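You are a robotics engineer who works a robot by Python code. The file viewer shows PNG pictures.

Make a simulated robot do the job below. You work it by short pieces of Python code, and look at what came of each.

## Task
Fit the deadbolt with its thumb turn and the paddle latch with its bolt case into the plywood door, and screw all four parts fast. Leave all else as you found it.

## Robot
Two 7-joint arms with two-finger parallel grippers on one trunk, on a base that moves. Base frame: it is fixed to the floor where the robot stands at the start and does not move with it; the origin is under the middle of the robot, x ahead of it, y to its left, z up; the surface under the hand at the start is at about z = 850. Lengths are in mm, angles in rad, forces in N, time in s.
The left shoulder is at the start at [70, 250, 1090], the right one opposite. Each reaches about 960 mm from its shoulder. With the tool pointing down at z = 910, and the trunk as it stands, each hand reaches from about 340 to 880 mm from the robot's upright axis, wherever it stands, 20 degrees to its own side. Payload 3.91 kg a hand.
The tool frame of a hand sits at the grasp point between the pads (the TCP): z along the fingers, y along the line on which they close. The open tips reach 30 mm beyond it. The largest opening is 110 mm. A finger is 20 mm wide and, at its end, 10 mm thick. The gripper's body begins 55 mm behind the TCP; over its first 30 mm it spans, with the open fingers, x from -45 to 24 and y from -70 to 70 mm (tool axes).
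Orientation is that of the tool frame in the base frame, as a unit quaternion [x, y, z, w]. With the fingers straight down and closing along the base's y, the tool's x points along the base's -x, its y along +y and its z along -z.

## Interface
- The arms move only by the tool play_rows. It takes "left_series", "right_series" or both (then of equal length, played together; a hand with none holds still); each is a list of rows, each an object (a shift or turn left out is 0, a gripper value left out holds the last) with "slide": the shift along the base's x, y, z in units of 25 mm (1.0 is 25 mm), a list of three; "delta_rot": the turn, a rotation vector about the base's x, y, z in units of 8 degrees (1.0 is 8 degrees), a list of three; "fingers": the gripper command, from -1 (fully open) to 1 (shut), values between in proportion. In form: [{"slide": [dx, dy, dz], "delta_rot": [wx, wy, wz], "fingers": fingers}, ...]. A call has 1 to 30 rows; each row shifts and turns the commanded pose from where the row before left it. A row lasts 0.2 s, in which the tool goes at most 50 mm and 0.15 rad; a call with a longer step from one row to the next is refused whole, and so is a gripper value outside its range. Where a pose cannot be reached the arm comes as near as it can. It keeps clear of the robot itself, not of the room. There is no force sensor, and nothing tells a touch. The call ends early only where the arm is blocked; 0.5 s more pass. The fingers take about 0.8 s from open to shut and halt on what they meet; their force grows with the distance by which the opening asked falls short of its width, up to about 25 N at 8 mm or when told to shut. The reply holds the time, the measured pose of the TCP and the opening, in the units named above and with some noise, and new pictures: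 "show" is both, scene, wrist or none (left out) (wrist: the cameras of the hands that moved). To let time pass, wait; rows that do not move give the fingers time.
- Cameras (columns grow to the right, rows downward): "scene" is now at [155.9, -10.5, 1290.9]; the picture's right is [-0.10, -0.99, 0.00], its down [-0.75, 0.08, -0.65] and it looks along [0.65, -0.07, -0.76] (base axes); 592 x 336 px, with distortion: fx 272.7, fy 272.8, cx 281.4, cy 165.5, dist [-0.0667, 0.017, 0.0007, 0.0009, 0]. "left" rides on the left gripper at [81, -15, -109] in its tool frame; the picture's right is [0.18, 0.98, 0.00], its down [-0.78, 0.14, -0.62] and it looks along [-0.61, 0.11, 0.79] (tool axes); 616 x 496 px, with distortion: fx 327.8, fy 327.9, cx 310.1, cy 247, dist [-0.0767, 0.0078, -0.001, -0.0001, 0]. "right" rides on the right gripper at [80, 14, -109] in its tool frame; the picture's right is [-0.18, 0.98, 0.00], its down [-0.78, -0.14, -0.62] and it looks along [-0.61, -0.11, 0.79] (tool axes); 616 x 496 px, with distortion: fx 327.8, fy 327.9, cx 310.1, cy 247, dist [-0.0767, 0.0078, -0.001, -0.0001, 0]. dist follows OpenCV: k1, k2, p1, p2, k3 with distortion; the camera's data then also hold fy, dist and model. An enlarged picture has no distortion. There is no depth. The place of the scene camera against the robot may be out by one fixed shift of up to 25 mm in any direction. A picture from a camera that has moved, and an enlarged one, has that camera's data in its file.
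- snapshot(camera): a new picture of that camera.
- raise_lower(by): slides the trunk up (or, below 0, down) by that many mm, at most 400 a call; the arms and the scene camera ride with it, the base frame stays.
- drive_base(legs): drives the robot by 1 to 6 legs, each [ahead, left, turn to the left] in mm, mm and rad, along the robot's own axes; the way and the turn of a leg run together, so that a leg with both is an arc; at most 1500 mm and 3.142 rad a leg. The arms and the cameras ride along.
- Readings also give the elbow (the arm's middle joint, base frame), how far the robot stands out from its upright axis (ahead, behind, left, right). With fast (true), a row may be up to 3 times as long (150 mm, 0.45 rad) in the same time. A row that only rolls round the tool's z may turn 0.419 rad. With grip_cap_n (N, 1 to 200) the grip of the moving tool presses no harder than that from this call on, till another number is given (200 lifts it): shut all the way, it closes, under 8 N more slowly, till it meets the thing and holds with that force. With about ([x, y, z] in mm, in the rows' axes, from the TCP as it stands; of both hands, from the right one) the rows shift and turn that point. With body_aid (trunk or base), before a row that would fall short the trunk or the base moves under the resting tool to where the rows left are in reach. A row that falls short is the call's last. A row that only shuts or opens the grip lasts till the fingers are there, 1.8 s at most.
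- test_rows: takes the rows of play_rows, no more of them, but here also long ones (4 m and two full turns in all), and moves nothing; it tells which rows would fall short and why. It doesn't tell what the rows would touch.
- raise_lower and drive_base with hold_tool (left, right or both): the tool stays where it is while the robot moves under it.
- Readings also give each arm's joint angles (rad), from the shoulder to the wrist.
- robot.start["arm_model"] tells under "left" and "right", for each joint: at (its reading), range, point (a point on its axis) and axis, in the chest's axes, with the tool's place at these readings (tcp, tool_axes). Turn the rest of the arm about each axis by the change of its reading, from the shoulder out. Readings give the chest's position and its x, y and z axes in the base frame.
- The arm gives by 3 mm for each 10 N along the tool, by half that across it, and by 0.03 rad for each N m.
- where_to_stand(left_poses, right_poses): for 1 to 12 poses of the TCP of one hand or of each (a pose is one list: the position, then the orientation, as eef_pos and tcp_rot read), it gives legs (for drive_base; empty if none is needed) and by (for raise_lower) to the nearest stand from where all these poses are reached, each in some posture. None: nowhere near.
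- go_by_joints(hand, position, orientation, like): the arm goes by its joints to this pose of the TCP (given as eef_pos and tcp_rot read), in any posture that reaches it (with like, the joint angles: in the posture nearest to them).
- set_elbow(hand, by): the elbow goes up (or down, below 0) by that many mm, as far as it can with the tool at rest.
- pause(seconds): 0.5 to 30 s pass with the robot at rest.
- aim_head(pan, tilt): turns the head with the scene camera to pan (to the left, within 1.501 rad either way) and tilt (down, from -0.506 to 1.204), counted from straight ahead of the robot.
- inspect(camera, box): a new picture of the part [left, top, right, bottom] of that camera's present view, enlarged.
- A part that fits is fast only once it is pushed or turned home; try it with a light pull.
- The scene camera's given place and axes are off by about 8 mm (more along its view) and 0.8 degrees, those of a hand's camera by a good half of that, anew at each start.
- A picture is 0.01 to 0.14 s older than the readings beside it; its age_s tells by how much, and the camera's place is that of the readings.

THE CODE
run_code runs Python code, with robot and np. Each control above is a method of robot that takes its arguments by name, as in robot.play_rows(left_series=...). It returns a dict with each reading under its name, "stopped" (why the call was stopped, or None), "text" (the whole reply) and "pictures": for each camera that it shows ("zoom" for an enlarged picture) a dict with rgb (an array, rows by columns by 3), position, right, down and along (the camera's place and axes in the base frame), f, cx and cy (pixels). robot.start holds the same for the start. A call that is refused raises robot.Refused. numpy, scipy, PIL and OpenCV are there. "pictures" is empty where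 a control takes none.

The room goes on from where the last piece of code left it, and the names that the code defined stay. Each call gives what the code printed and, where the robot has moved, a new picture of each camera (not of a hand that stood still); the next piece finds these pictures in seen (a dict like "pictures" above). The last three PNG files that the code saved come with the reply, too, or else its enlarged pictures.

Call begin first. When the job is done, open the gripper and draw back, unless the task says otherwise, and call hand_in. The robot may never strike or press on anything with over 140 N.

Request:
begin()

```text
The code runs in /workdir/runs/start0.
t: 0.0
left_eef_pos: [583.5, 184.9, 1030.3]
left_tcp_rot: [0.0, 1.0, -0.001, -0.001]
left_width: 110.0
left_joint angles: [1.466, 0.63, -1.073, 1.737, 1.553, -2.012, 1.08]
left_elbow: [404.6, 473.9, 1064.2]
right_eef_pos: [454.1, -211.7, 1093.7]
right_tcp_rot: [0.0, 1.0, 0.0, 0.0]
right_width: 110.0
right_joint angles: [1.651, 0.824, -1.087, 2.072, -1.243, 2.011, -1.806]
right_elbow: [355.8, -530.1, 1119.9]
trunk travel left (down, up): [-525.0, 415.0]
robot x, y, heading: [4.0, -3.4, 0.003]
stands out: [637.0, 290.0, 556.0, 612.0]
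chest position: [4.4, 0.1, 1089.7]
chest axes: [[1.0, 0.0, -0.004], [0.0, 1.0, 0.0002], [0.004, -0.0002, 1.0]]
head pan, tilt: [-0.101, 0.853]
at 0 s; pictures: scene, right, left
```

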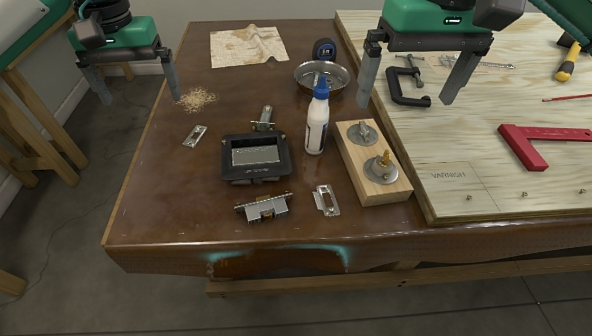

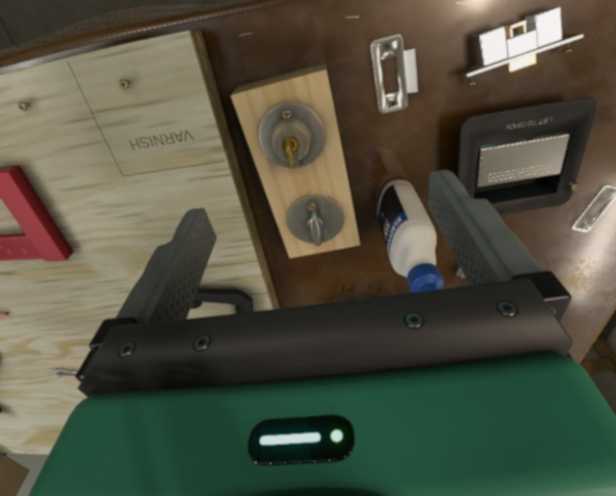

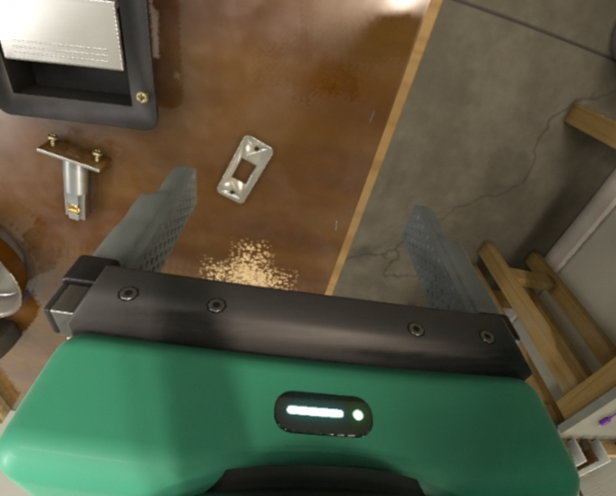

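```python
print(robot.start.keys())
for k,v in robot.start.items():
    if k not in('pictures',): print(k,v)
import os,time
print(os.getcwd(), os.listdir('.'))
from PIL import Image
r=robot.inspect(camera='scene',box=[170,90,420,240])
print(r['text'])
Image.fromarray(r['pictures']['zoom']['rgb']).save('a.png')
r=robot.aim_head(pan=-0.75,tilt=0.7)
Image.fromarray(r['pictures']['scene']['rgb']).resize((1184,672),Image.LANCZOS).save('b.png')
```

```text
dict_keys(['stopped', 'text', 't', 'left_eef_pos', 'left_tcp_rot', 'left_width', 'left_joint angles', 'left_elbow', 'right_eef_pos', 'right_tcp_rot', 'right_width', 'right_joint angles', 'right_elbow', 'trunk travel left (down, up)', 'robot x, y, heading', 'stands out', 'chest position', 'chest axes', 'head pan, tilt', 'pictures', 'arm_model'])
stopped None
text t: 0.0
left_eef_pos: [583.5, 184.9, 1030.3]
left_tcp_rot: [0.0, 1.0, -0.001, -0.001]
left_width: 110.0
left_joint angles: [1.466, 0.63, -1.073, 1.737, 1.553, -2.012, 1.08]
left_elbow: [404.6, 473.9, 1064.2]
right_eef_pos: [454.1, -211.7, 1093.7]
right_tcp_rot: [0.0, 1.0, 0.0, 0.0]
right_width: 110.0
right_joint angles: [1.651, 0.824, -1.087, 2.072, -1.243, 2.011, -1.806]
right_elbow: [355.8, -530.1, 1119.9]
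trunk travel left (down, up): [-525.0, 415.0]
robot x, y, heading: [4.0, -3.4, 0.003]
stands out: [637.0, 290.0, 556.0, 612.0]
chest position: [4.4, 0.1, 1089.7]
chest axes: [[1.0, 0.0, -0.004], [0.0, 1.0, 0.0002], [0.004, -0.0002, 1.0]]
head pan, tilt: [-0.101, 0.853]
t 0.0
left_eef_pos [583.5, 184.9, 1030.3]
left_tcp_rot [0.0, 1.0, -0.001, -0.001]
left_width 110.0
left_joint angles [1.466, 0.63, -1.073, 1.737, 1.553, -2.012, 1.08]
left_elbow [404.6, 473.9, 1064.2]
right_eef_pos [454.1, -211.7, 1093.7]
right_tcp_rot [0.0, 1.0, 0.0, 0.0]
right_width 110.0
right_joint angles [1.651, 0.824, -1.087, 2.072, -1.243, 2.011, -1.806]
right_elbow [355.8, -530.1, 1119.9]
trunk travel left (down, up) [-525.0, 415.0]
robot x, y, heading [4.0, -3.4, 0.003]
stands out [637.0, 290.0, 556.0, 612.0]
chest position [4.4, 0.1, 1089.7]
chest axes [[1.0, 0.0, -0.004], [0.0, 1.0, 0.0002], [0.004, -0.0002, 1.0]]
head pan, tilt [-0.101, 0.853]
arm_model {'left': {'at': [1.46608, 0.63094, -1.0739, 1.73678, 1.55264, -2.01184, 1.08018], 'range': [[-1.15192, 2.96706], [-0.40143, 2.56563], [-2.56563, 2.56563], [0.03491, 2.51327], [-2.86234, 2.86234], [-2.00713, 2.00713], [-3.00197, 3.00197]], 'point': [[65.7, 174.6, 0.6], [65.7, 250.2, 0.5], [162.1, 321.0, -9.2], [398.3, 472.0, -23.5], [466.2, 386.8, 27.2], [572.7, 186.2, 135.3], [573.0, 186.2, 80.3]], 'axis': [[0.0, -1.0, 0.0002], [0.1005, 0.0002, 0.9949], [-0.8034, -0.5898, 0.0813], [0.1914, -0.3851, -0.9028], [-0.4233, 0.7975, -0.4299], [-0.8819, -0.4714, -0.006], [-0.0068, 0.0001, 1.0]], 'slides': [False, False, False, False, False, False, False], 'tcp': [574.0, 186.2, -54.7], 'tool_axes': [[-1.0, -0.0002, -0.0068], [-0.0002, 1.0, -0.0001], [0.0068, -0.0001, -1.0]]}, 'right': {'at': [1.65056, 0.82292, -1.08734, 2.07205, -1.2418, 2.00992, -1.80572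], 'range': [[-1.15192, 2.96706], [-0.40143, 2.56563], [-2.56563, 2.56563], [0.03491, 2.51327], [-2.86234, 2.86234], [-2.00713, 2.00713], [-3.00197, 3.00197]], 'point': [[65.7, -174.2, 0.6], [65.7, -249.8, 0.6], [147.0, -337.8, 7.5], [348.9, -531.0, 33.8], [391.2, -433.8, 90.3], [443.4, -212.3, 197.6], [443.8, -212.3, 142.6]], 'axis': [[0.0, -1.0, 0.0002], [0.0837, -0.0002, -0.9965], [0.6777, -0.7332, 0.0571], [-0.4137, -0.316, 0.8538], [0.2076, 0.8804, 0.4264], [-0.9725, 0.2326, -0.0068], [0.0069, -0.0003, -1.0]], 'slides': [False, False, False, False, False, False, False], 'tcp': [444.7, -212.4, 7.6], 'tool_axes': [[-1.0, -0.0001, -0.0069], [-0.0001, 1.0, -0.0003], [0.0069, -0.0003, -1.0]]}}
/workdir/runs/start0 ['now.json', '.link', '.new', '.mark', '.shown', 'printed.txt', 'pics']
2.19 times; it has an f, cx and cy of its own
at 1 s; pictures: scene, a.png, b.png
```

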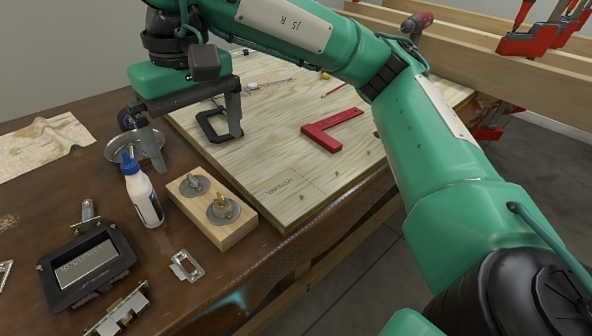

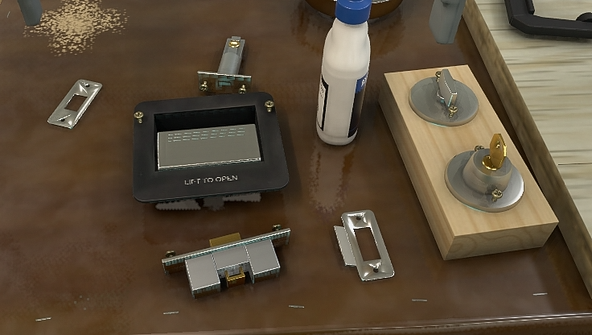

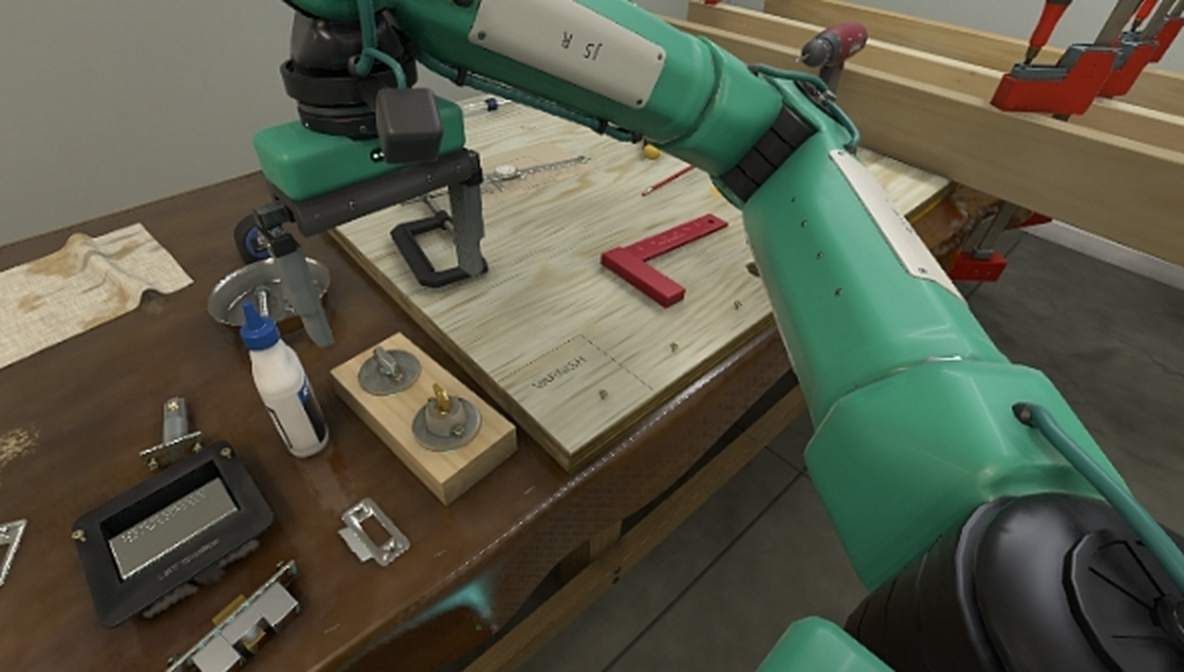

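```python
import cv2
from scipy.spatial.transform import Rotation as Rot
from PIL import Image
S={}
def upd(r):
    for k,v in r.items():
        if k not in ('pictures','text'): S[k]=v
    if r.get('stopped'): print('STOPPED:',r['stopped'])
    return r
upd(robot.start)
def save(p,name,scale=1):
    im=Image.fromarray(p['rgb'] if isinstance(p,dict) else p)
    if scale!=1: im=im.resize((int(im.width*scale),int(im.height*scale)),Image.LANCZOS)
    im.save(name)
r=upd(robot.raise_lower(by=250)); print(r['text'])
ims=[]
for pan,tilt in [(-1.3,0.5),(-0.6,0.5),(0.1,0.5),(1.0,0.5)]:
    r=upd(robot.aim_head(pan=pan,tilt=tilt)); ims.append(r['pictures']['scene']['rgb'])
save(np.vstack([np.hstack(ims[:2]),np.hstack(ims[2:])]),'a.png',1.3)
print({k:v for k,v in r['pictures']['scene'].items() if k!='rgb'})
```

```text
t: 5.4
left_eef_pos: [583.3, 186.0, 1279.1]
left_tcp_rot: [0.0, 1.0, -0.001, -0.001]
left_width: 110.0
left_joint angles: [1.464, 0.632, -1.072, 1.738, 1.553, -2.014, 1.08]
left_elbow: [401.9, 469.9, 1314.5]
right_eef_pos: [453.9, -213.2, 1341.7]
right_tcp_rot: [0.0, 1.0, 0.0, -0.001]
right_width: 110.0
right_joint angles: [1.651, 0.822, -1.087, 2.072, -1.239, 2.009, -1.803]
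right_elbow: [353.6, -532.1, 1368.9]
trunk travel left (down, up): [-775.0, 165.0]
robot x, y, heading: [4.0, -3.4, 0.003]
stands out: [637.0, 290.0, 556.0, 612.0]
chest position: [5.1, -1.3, 1338.7]
chest axes: [[1.0, 0.0, -0.004], [0.0, 1.0, 0.0002], [0.004, -0.0002, 1.0]]
head pan, tilt: [-0.749, 0.7]
{'position': array([ 122.3,  102.5, 1580.5]), 'right': array([ 0.8415, -0.5402, -0.0035]), 'down': array([-0.2618, -0.4022, -0.8774]), 'along': array([ 0.4726,  0.7392, -0.4798]), 'f': 272.7, 'cx': 281.4, 'cy': 165.5, 'fy': 272.8, 'dist': array([-0.0667,  0.017 ,  0.0007,  0.0009,  0.    ]), 'model': 'radial', 'age_s': 0.11}
at 11 s; pictures: scene, right, left, a.png
```

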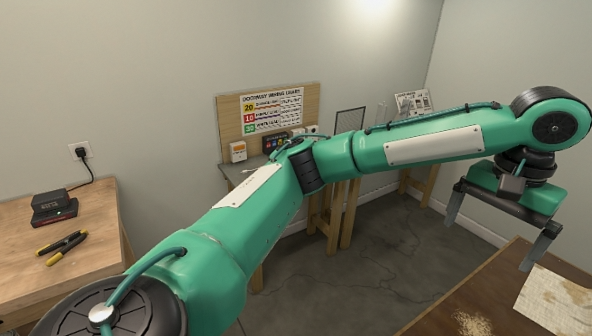

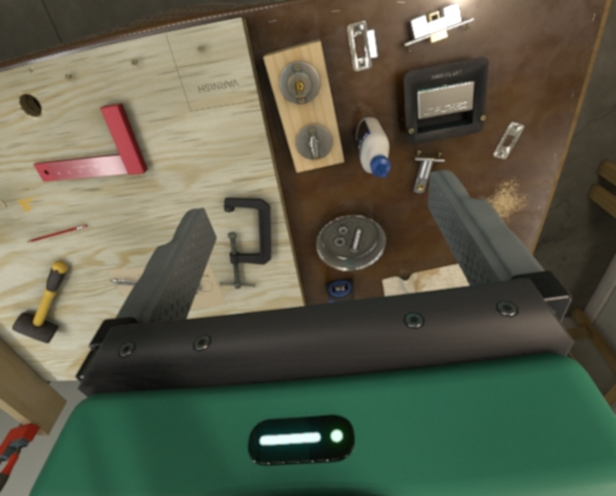

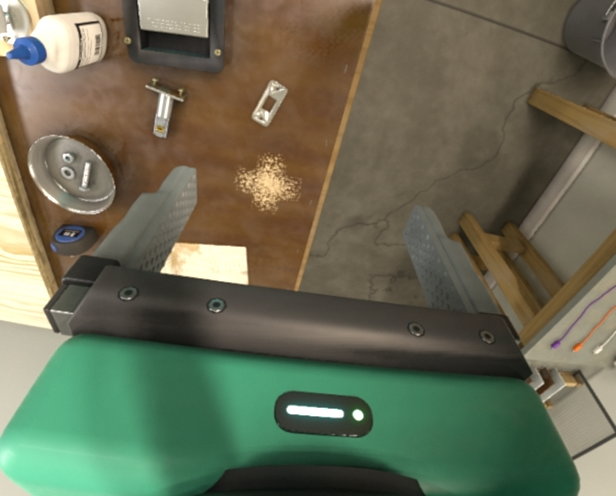

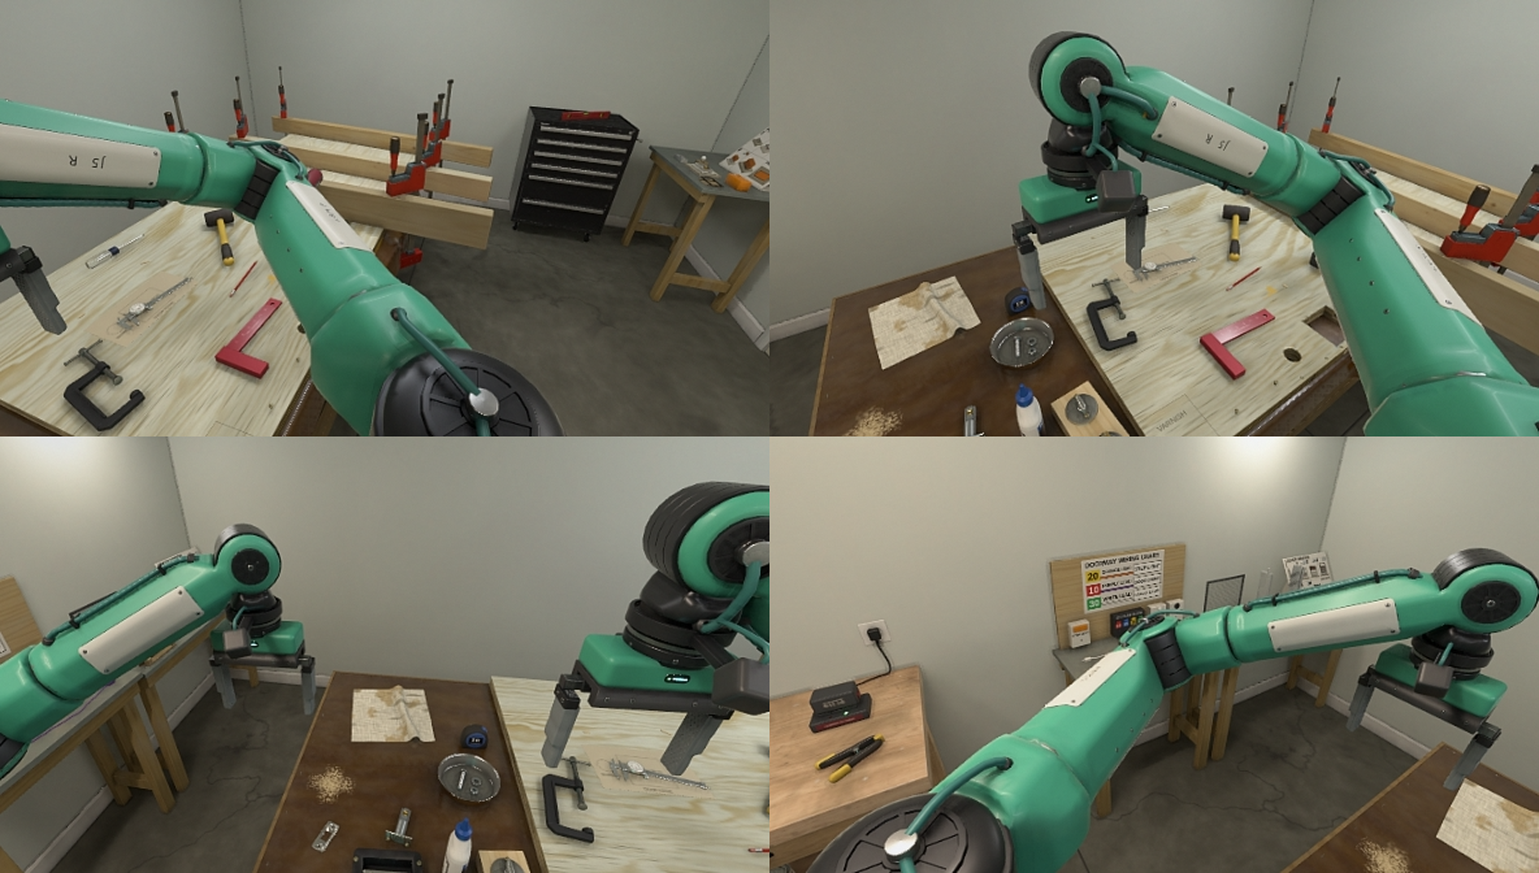

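```python
def ray(p,u,v):
    fx=p['f']; fy=p.get('fy',fx); d=p.get('dist',None)
    if d is not None and np.any(d):
        K=np.array([[fx,0,p['cx']],[0,fy,p['cy']],[0,0,1.]])
        x,y=cv2.undistortPointsIter(np.array([[[u,v]]],float),K,np.array(d,float),None,None,(cv2.TERM_CRITERIA_COUNT|cv2.TERM_CRITERIA_EPS,50,1e-9))[0,0]
    else: x=(u-p['cx'])/fx; y=(v-p['cy'])/fy
    D=x*np.array(p['right'])+y*np.array(p['down'])+np.array(p['along'])
    return np.array(p['position'],float),D/np.linalg.norm(D)
def onz(p,u,v,z):
    o,d=ray(p,u,v); return o+d*(z-o[2])/d[2]
def onplane(p,u,v,p0,n):
    o,d=ray(p,u,v); n=np.array(n,float); return o+d*((np.array(p0)-o)@n)/(d@n)
def proj(p,P):
    q=np.array(P,float)-p['position']; x=q@p['right']/(q@p['along']); y=q@p['down']/(q@p['along'])
    d=p.get('dist',None)
    if d is not None:
        r2=x*x+y*y; k=1+d[0]*r2+d[1]*r2*r2
        x,y=x*k+2*d[2]*x*y+d[3]*(r2+2*x*x), y*k+d[2]*(r2+2*y*y)+2*d[3]*x*y
    return np.array([p['cx']+p['f']*x,p['cy']+p.get('fy',p['f'])*y])
def tri(obs):
    A=np.zeros((3,3));b=np.zeros(3); rs=[]
    for p,u,v in obs:
        o,d=ray(p,u,v); M=np.eye(3)-np.outer(d,d); A+=M; b+=M@o; rs.append((o,M))
    X=np.linalg.solve(A,b)
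    return X,[round(float(np.linalg.norm(M@(X-o))),2) for o,M in rs]
np.set_printoptions(precision=2,suppress=True,linewidth=150)
def pos(h): return np.array(S[h+'_eef_pos'],float)
def rot(h): return Rot.from_quat(S[h+'_tcp_rot'])
def mkrows(p0,R0,p1,R1,step=40,astep=0.13,fingers=None,n=None):
    dp=np.array(p1,float)-p0; w=(R1*R0.inv()).as_rotvec()
    if n is None: n=max(1,int(np.ceil(max(np.linalg.norm(dp)/step,np.linalg.norm(w)/astep))))
    rows=[]
    for i in range(n):
        row={'slide':list(dp/n/25),'delta_rot':list(w/n/np.radians(8))}
        if fingers is not None: row['fingers']=fingers
        rows.append(row)
    return rows
def status(h):
    R=rot(h).as_matrix()
    print(h,'pos',pos(h),'x',R[:,0].round(3),'z',R[:,2].round(3),'w',S[h+'_width'],'q',S[h+'_joint angles'])
print(robot.test_rows(right_series=[{'slide':[0,-400/25,0]}])['text'])
r=upd(robot.play_rows(right_series=mkrows(pos('right'),rot('right'),pos('right')+[0,-350,0],rot('right')),show='wrist'))
print(r['text'])
r=upd(robot.aim_head(pan=-0.8,tilt=0.8))
```

```text
every row is in reach
t: 14.2
left_eef_pos: [583.4, 183.6, 1280.2]
left_tcp_rot: [0.0, 1.0, 0.0, -0.001]
left_width: 110.0
left_joint angles: [1.454, 0.634, -1.077, 1.742, 1.545, -2.004, 1.079]
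left_elbow: [400.7, 470.9, 1316.7]
right_eef_pos: [451.8, -562.4, 1344.8]
right_tcp_rot: [0.0, 1.0, 0.001, 0.001]
right_width: 110.0
right_joint angles: [2.037, 1.466, -1.573, 1.752, -1.431, 2.014, -2.824]
right_elbow: [124.0, -643.9, 1374.6]
right joints allow a turn about the tool's z of: [5.76, -0.175]
trunk travel left (down, up): [-775.0, 165.0]
robot x, y, heading: [4.0, -3.4, 0.003]
stands out: [637.0, 290.0, 556.0, 711.0]
chest position: [5.1, -0.7, 1346.1]
chest axes: [[1.0, 0.0, -0.0032], [0.0, 1.0, 0.0009], [0.0032, -0.0009, 1.0]]
head pan, tilt: [1.0, 0.499]
at 16 s; pictures: scene, right
```

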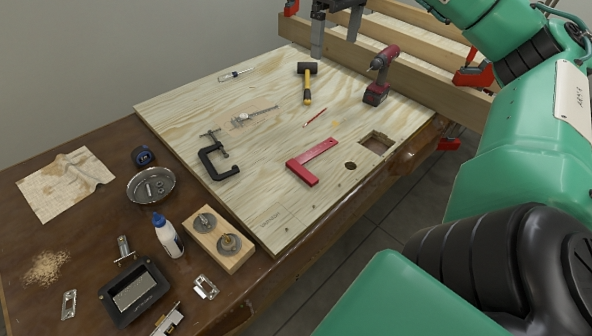

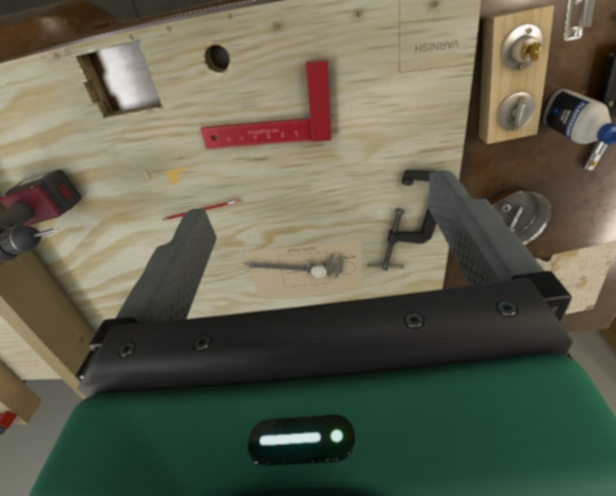

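```python
def zoom(cam,box,name=None,scale=1):
    r=robot.inspect(camera=cam,box=[int(b) for b in box]); p=r['pictures']['zoom']
    if name: save(p,name,scale)
    return p
z1=zoom('scene',[310,105,440,200],'a.png',2)
z2=zoom('right',[50,10,270,140],'b.png',2)
z3=zoom('scene',[330,30,430,120],'c.png',2)
p=seen['right']
for n,(u,v) in dict(bore=(217,58),cut1=(78,54),cut2=(139,41),cut3=(161,106),cut4=(104,117),drill=(50,200)).items(): print(n,onz(p,u,v,880))
p=seen['scene']
print(tri([(seen['right'],217,58),(p,350,166)]))
print(tri([(seen['right'],161,106),(p,358,143)]))
print(onz(p,378,100,880))
```

```text
bore [ 416.28 -703.75  880.  ]
cut1 [ 362.01 -921.1   880.  ]
cut2 [ 367.89 -814.91  880.  ]
cut3 [ 466.83 -822.14  880.  ]
cut4 [ 462.55 -930.49  880.  ]
drill [  591.06 -1139.09   880.  ]
(array([ 413.55, -703.79,  884.55]), [2.69, 2.69])
(array([ 461.2 , -821.34,  886.85]), [5.11, 5.11])
[  559.52 -1151.23   880.  ]
at 16 s; pictures: a.png, b.png, c.png
```

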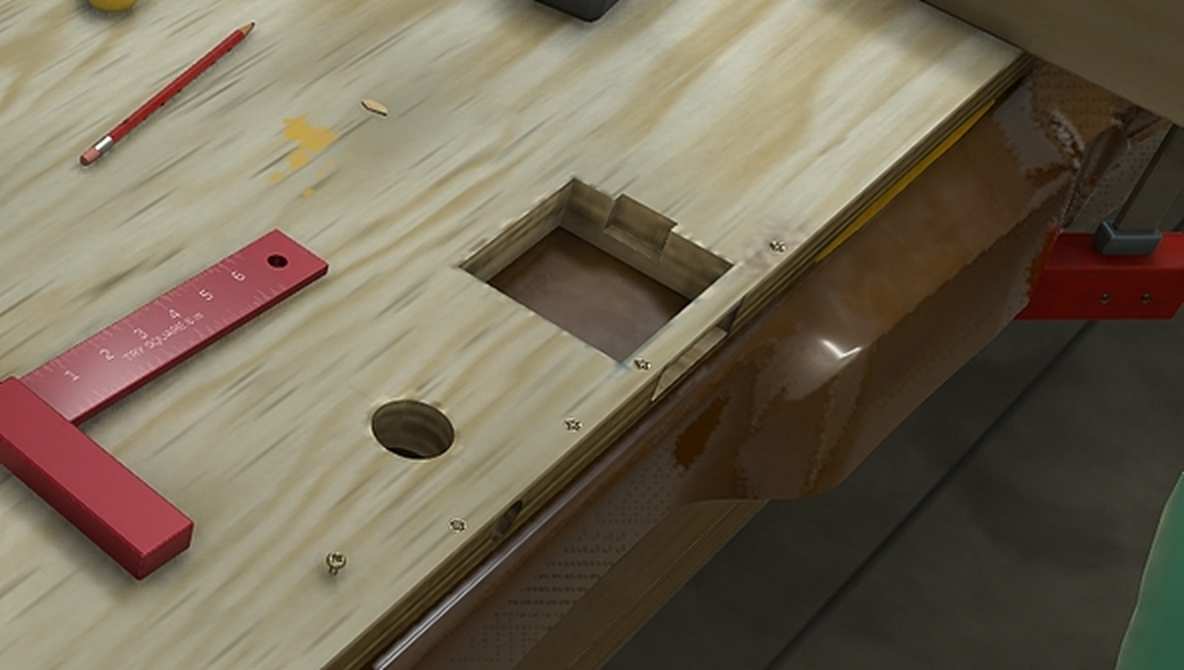

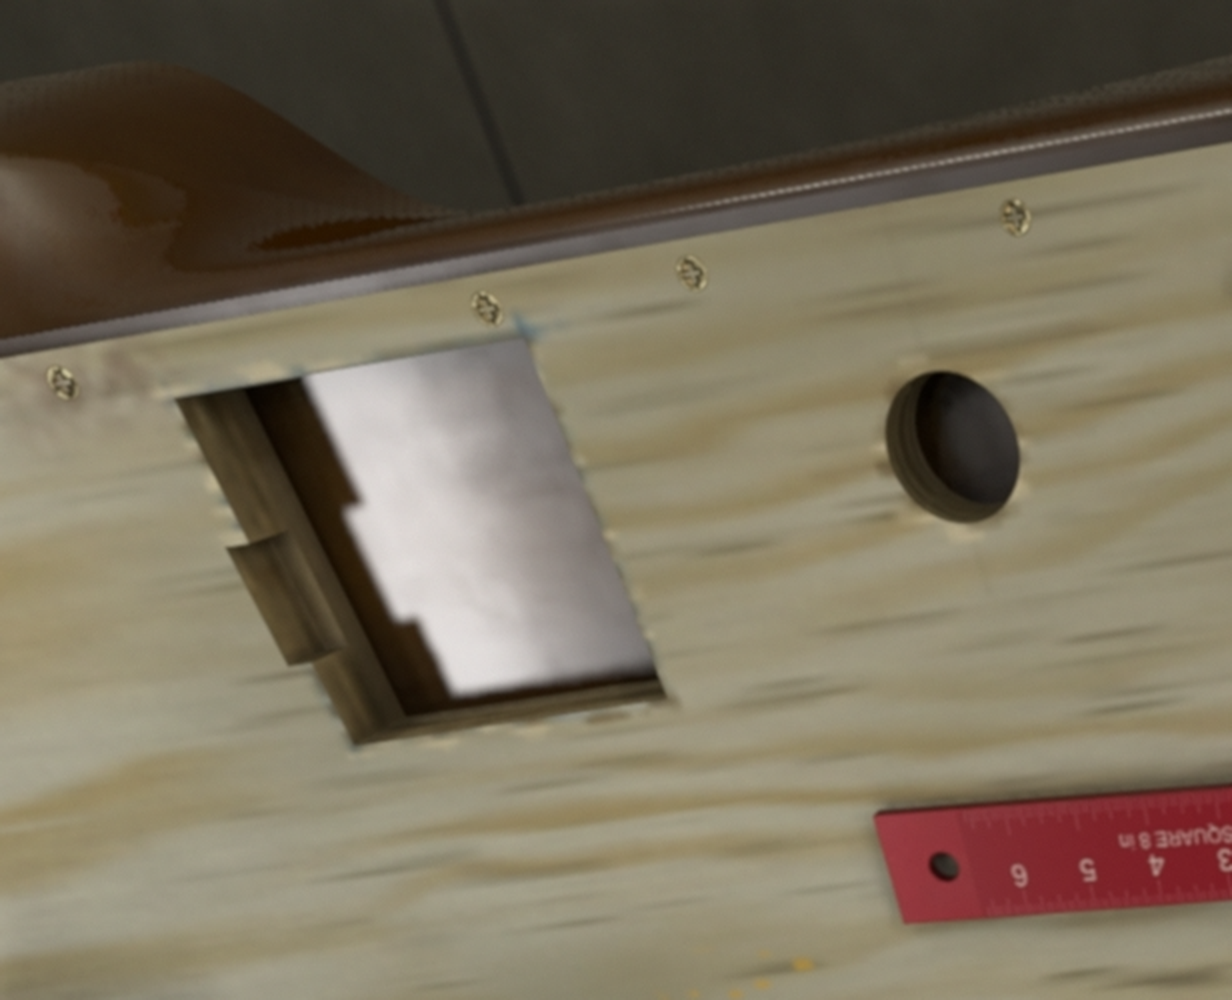

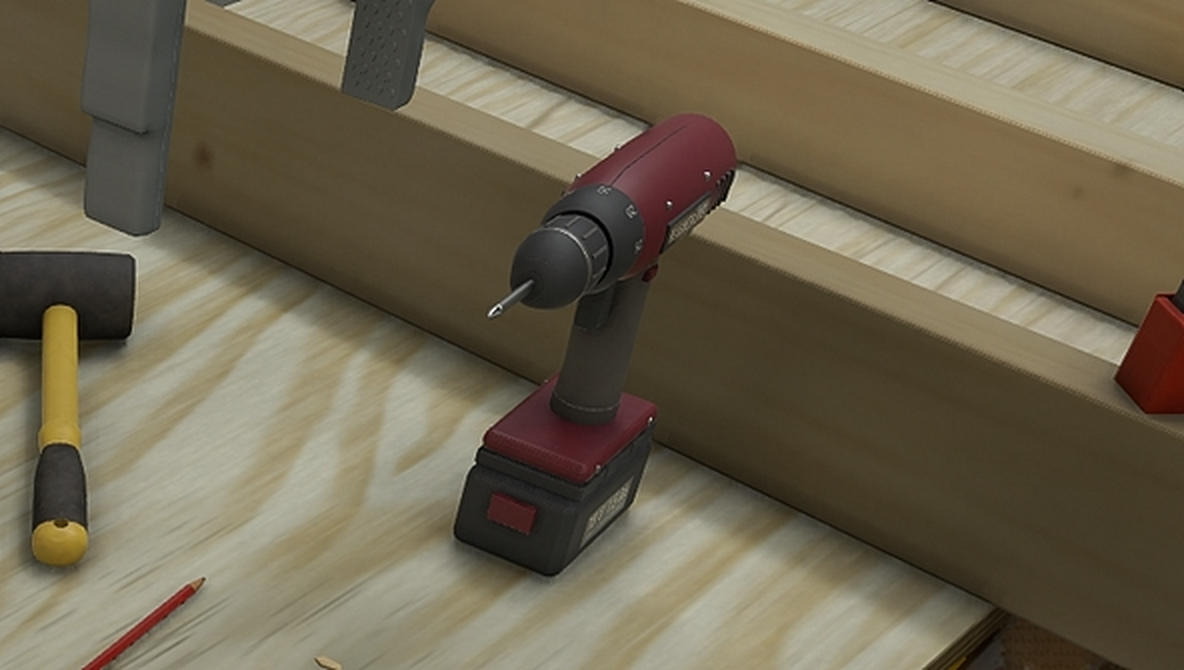

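```python
z1=zoom('scene',[195,50,315,135],'a.png',2)
z2=zoom('scene',[175,195,295,280],'b.png',2)
z3=zoom('scene',[85,225,235,336],'c.png',2)
print(onz(seen['scene'],235,75,885))
```

```text
[1199.22 -837.3   885.  ]
at 16 s; pictures: a.png, b.png, c.png
```

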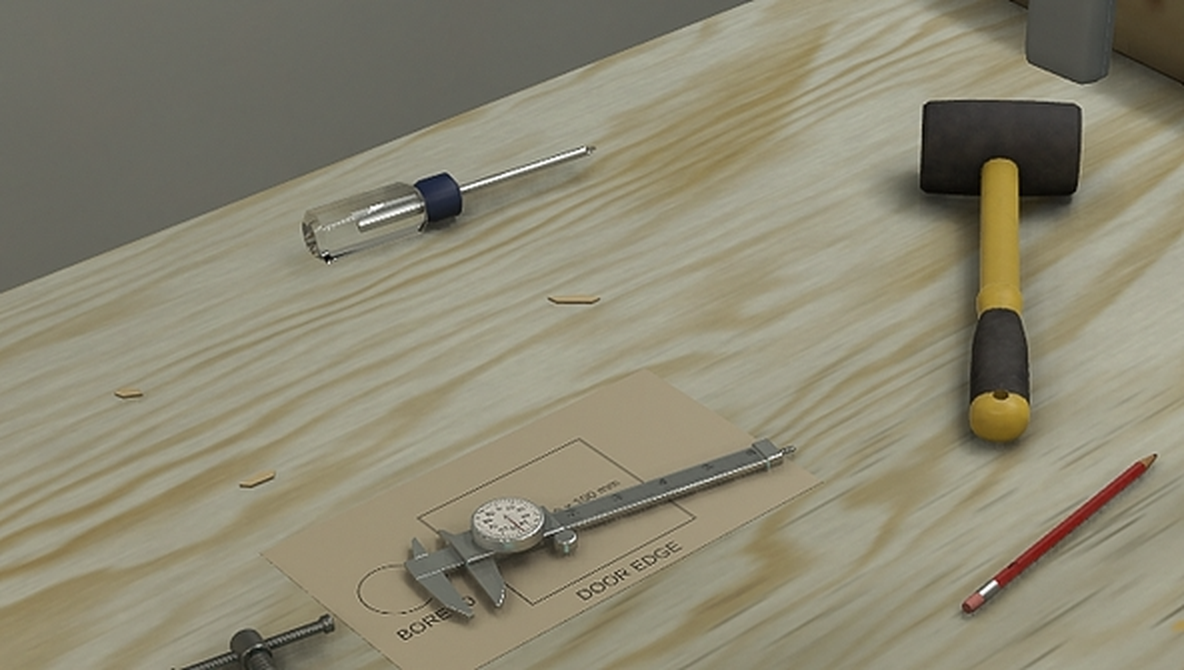

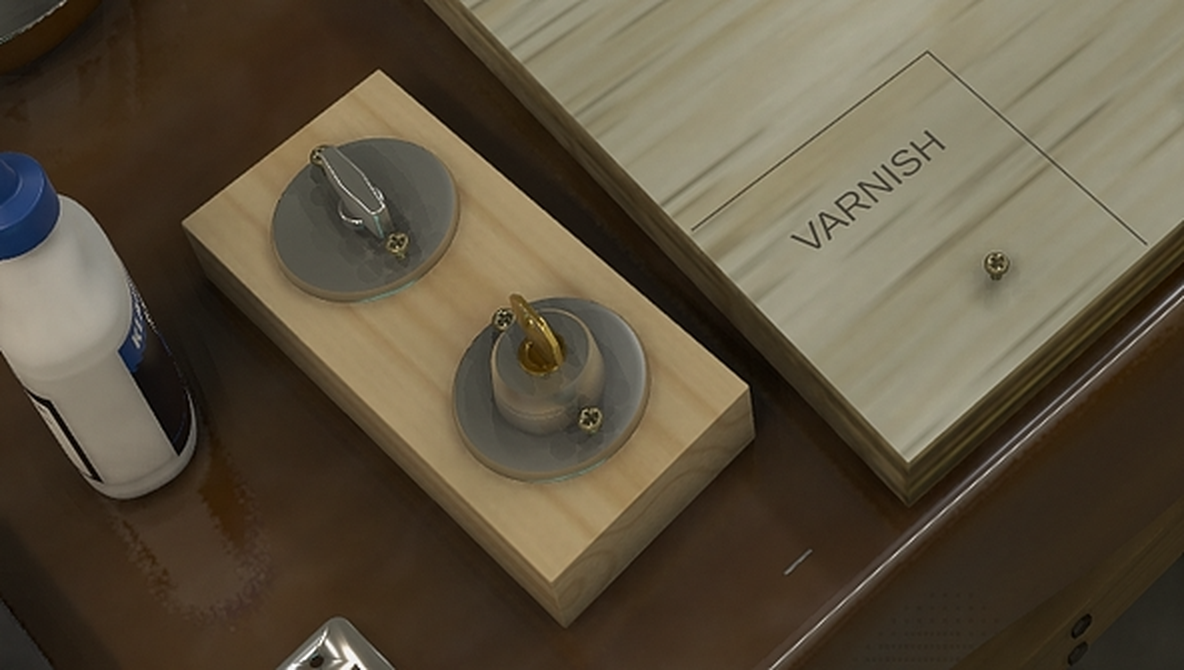

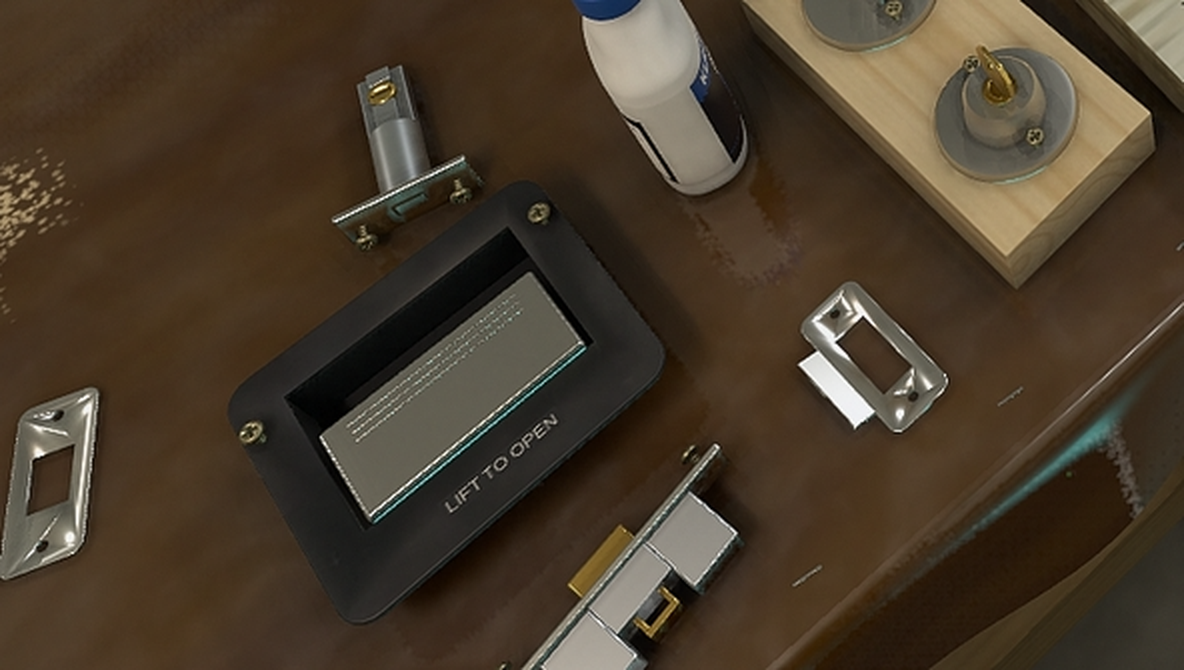

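```python
DOWN=Rot.from_quat([0,1,0,0])
CMD={}
def Rz(a): return Rot.from_euler('z',a,degrees=True)
def Ry(a): return Rot.from_euler('y',a,degrees=True)
def Rx(a): return Rot.from_euler('x',a,degrees=True)
def play(h,rows,show='none',**kw):
    r=None
    for i in range(0,len(rows),30):
        r=upd(robot.play_rows(**{h+'_series':rows[i:i+30]},show=show if i+30>=len(rows) else 'none',**kw))
        if r.get('stopped'): break
    return r
def move(h,p,R=None,step=40,astep=0.13,fingers=None,show='none',verbose=True,n=None,**kw):
    R=rot(h) if R is None else R
    r=play(h,mkrows(pos(h),rot(h),p,R,step,astep,fingers,n),show,**kw)
    e=pos(h)-np.array(p); ea=np.degrees((rot(h)*R.inv()).as_rotvec())
    if verbose: print(h,'at',pos(h),'err',e,'rot err',ea,'w',S[h+'_width'])
    return r
def test(h,p,R):
    print(robot.test_rows(**{h+'_series':mkrows(pos(h),rot(h),p,R,n=10)})['text'])
def snap(cam,name=None,scale=1):
    r=robot.snapshot(camera=cam); p=r['pictures'][cam]
    if name: save(p,name,scale)
    return p
r=robot.snapshot(camera='left'); print(r.keys(), r['text'])
move('right',[454,-400,1340],DOWN)
r=upd(robot.raise_lower(by=-170))
move('left',[520,20,1060],DOWN,show='wrist')
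status('left');status('right')
```

```text
dict_keys(['stopped', 'text', 'taken', 'pictures']) taken
right at [ 455.3 -399.6 1339.9] err [ 1.3  0.4 -0.1] rot err [0. 0. 0.] w 110.0
left at [ 518.3   19.7 1061.1] err [-1.7 -0.3  1.1] rot err [0.   0.11 0.  ] w 110.0
left pos [ 518.3   19.7 1061.1] x [-1.  0.  0.] z [-0.  0. -1.] w 110.0 q [1.606, 0.382, -1.407, 1.815, 1.644, -1.735, 1.442]
right pos [ 455.4 -401.7 1169.5] x [-1.  0.  0.] z [ 0.  0. -1.] w 110.0 q [2.037, 1.281, -1.581, 2.004, -1.257, 1.904, -2.367]
at 23 s; pictures: scene, right, left
```

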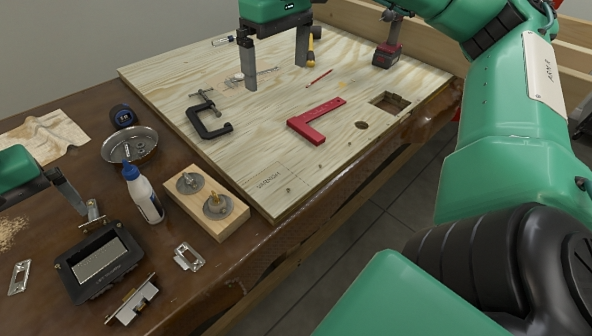

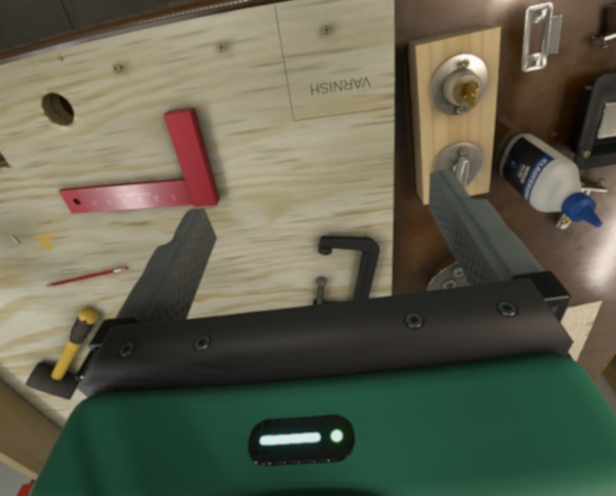

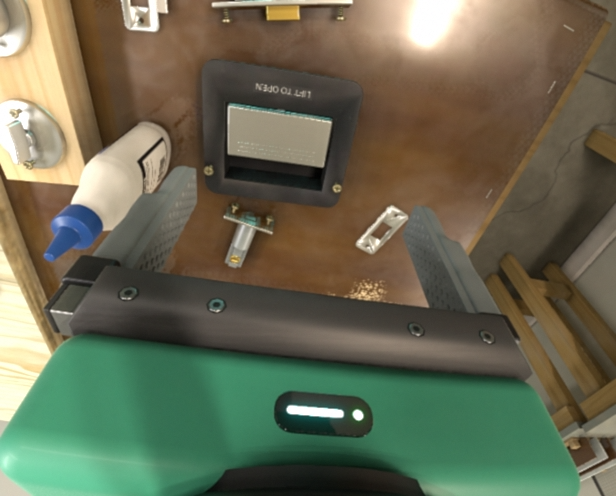

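```python
V={}
V['pad1']=zoom('left',[180,50,380,211],'a.png',2)
V['db1']=zoom('left',[200,190,303,273],'b.png',2)
move('left',[440,20,1060],DOWN,show='wrist')
V['l2']=snap('left')
V['bc1']=zoom('left',[190,30,360,167],'c.png',2)
```

```text
left at [ 441.1   20.3 1058.5] err [ 1.1  0.3 -1.5] rot err [ 0.11 -0.23  0.  ] w 110.0
at 24 s; pictures: scene, left, a.png, b.png, c.png
```

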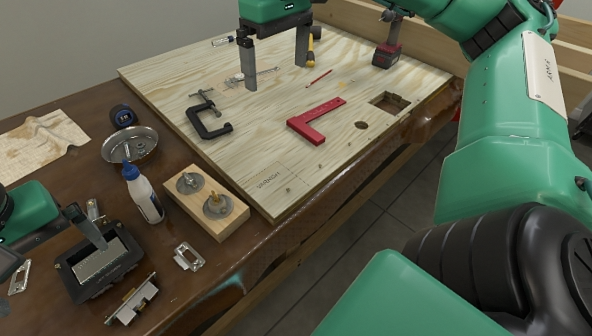

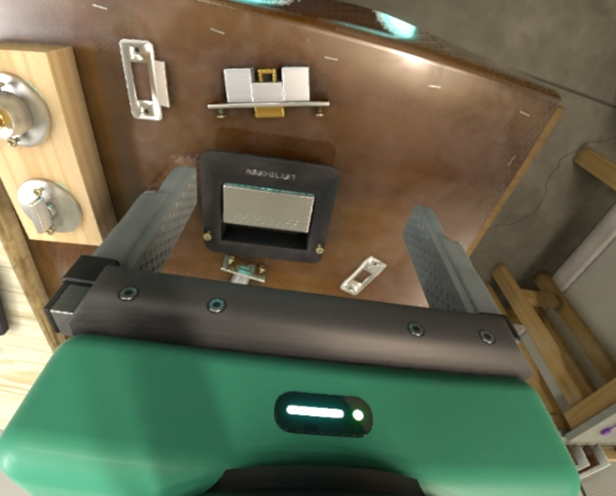

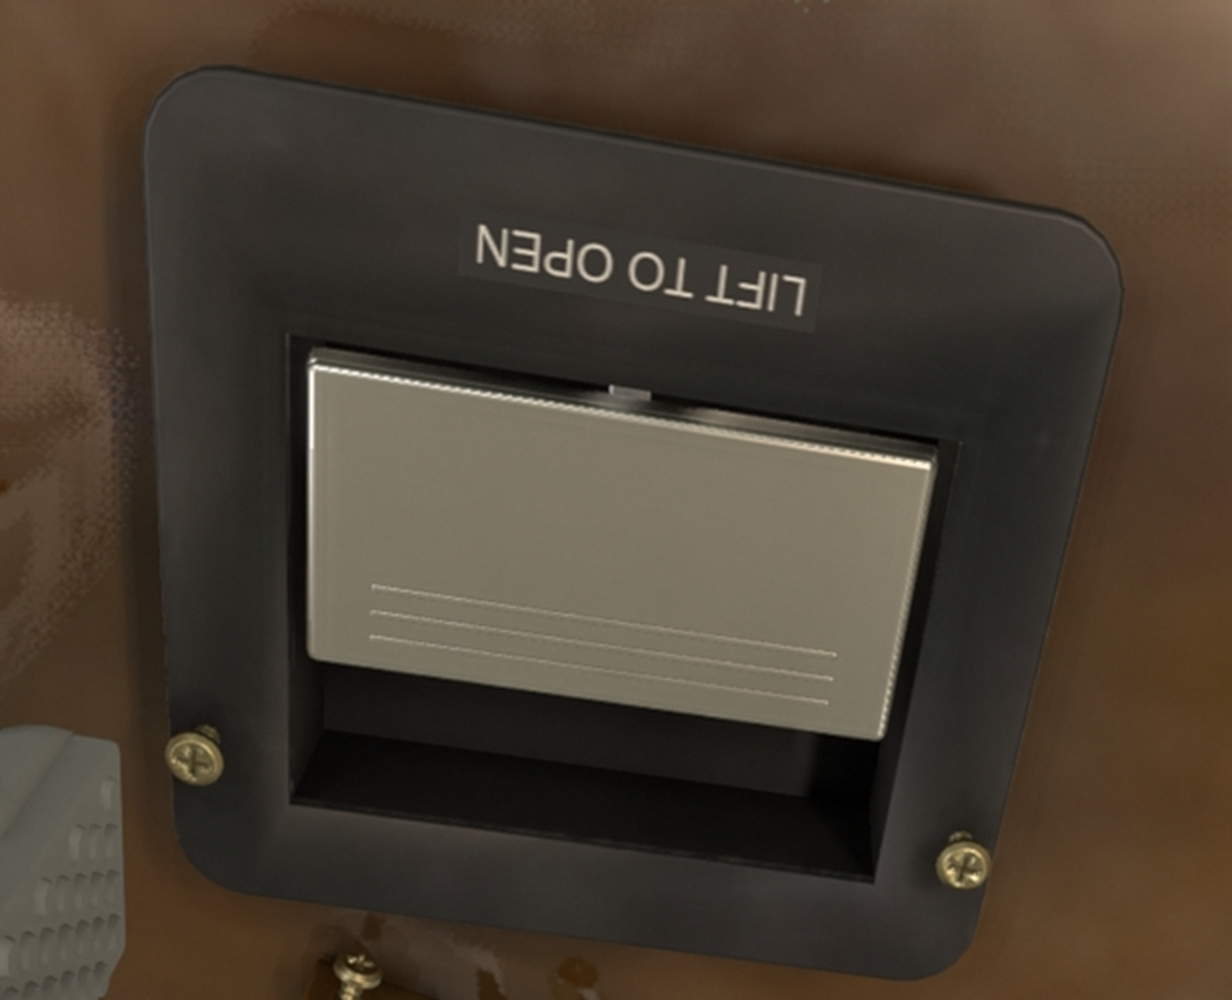

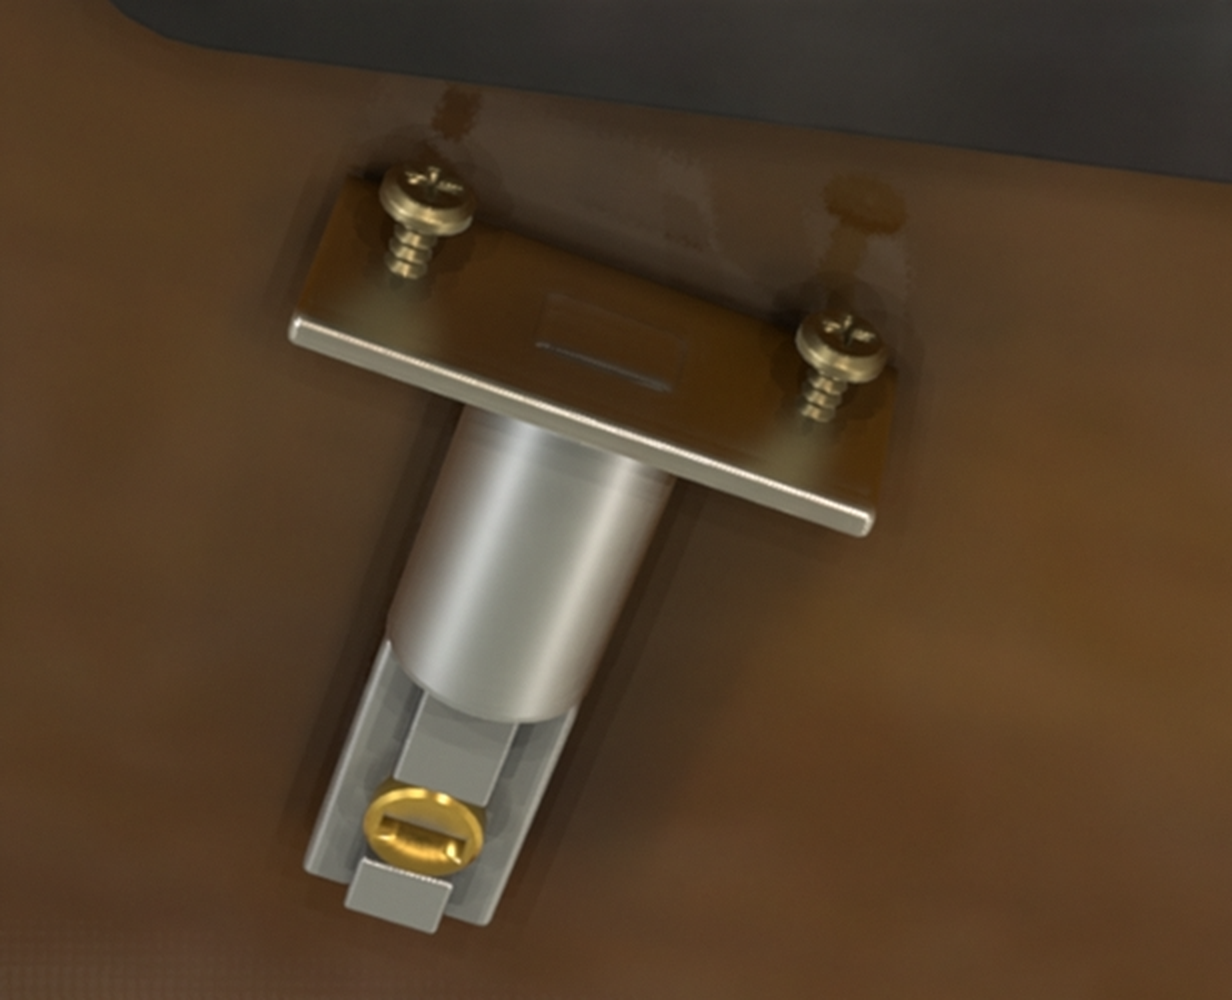

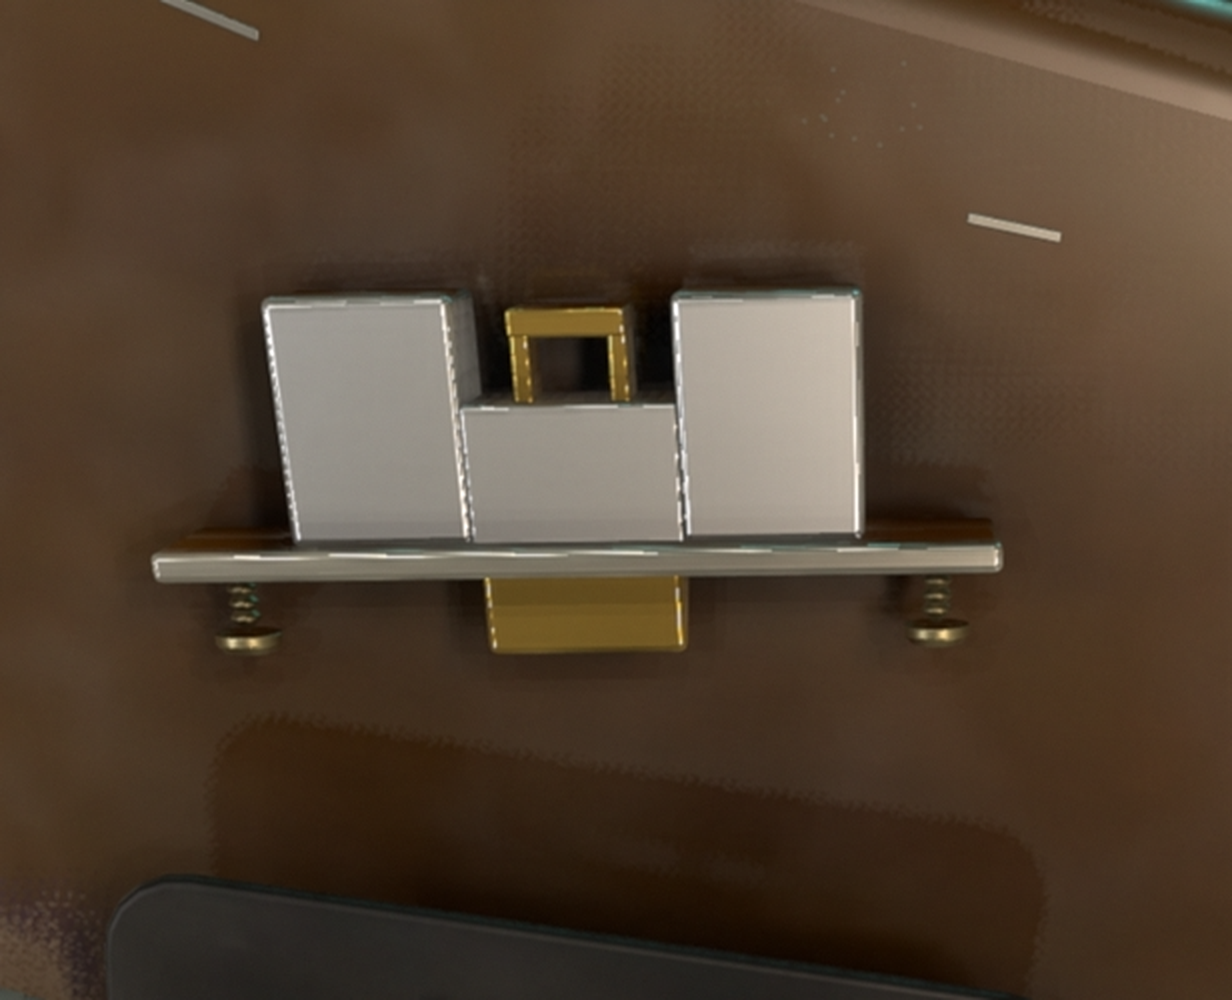

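```python
move('left',[500,260,1180],DOWN)
move('right',[500,-330,1180],DOWN)
r=upd(robot.drive_base(legs=[[-200,0,0]])); print(r['text'])
for h in ('left','right'):
    test(h,pos(h)+[100,0,250],DOWN)
```

```text
left at [ 499.   260.7 1178.9] err [-1.   0.7 -1.1] rot err [-0.34  0.11 -0.11] w 110.0
right at [ 501.7 -330.6 1179.5] err [ 1.7 -0.6 -0.5] rot err [0. 0. 0.] w 110.0
t: 29.3
left_eef_pos: [295.8, 261.2, 1181.4]
left_tcp_rot: [0.0, 1.0, -0.001, 0.001]
left_width: 110.0
left_joint angles: [1.892, 0.941, -1.431, 1.946, 1.902, -1.861, 1.068]
left_elbow: [105.6, 561.4, 1258.1]
right_eef_pos: [297.5, -332.6, 1179.0]
right_tcp_rot: [0.0, 1.0, 0.0, 0.001]
right_width: 110.0
right_joint angles: [1.993, 1.079, -1.562, 1.916, -1.246, 1.855, -2.255]
right_elbow: [61.2, -595.6, 1262.8]
trunk travel left (down, up): [-611.0, 329.0]
robot x, y, heading: [-200.7, -0.2, 0.0]
stands out: [554.0, 290.0, 636.0, 667.0]
chest position: [-198.7, 0.0, 1175.4]
chest axes: [[1.0, 0.0001, -0.0021], [-0.0001, 1.0, 0.0002], [0.0021, -0.0002, 1.0]]
head pan, tilt: [-0.798, 0.798]
every row is in reach
every row is in reach
at 29 s; pictures: scene, right, left
```

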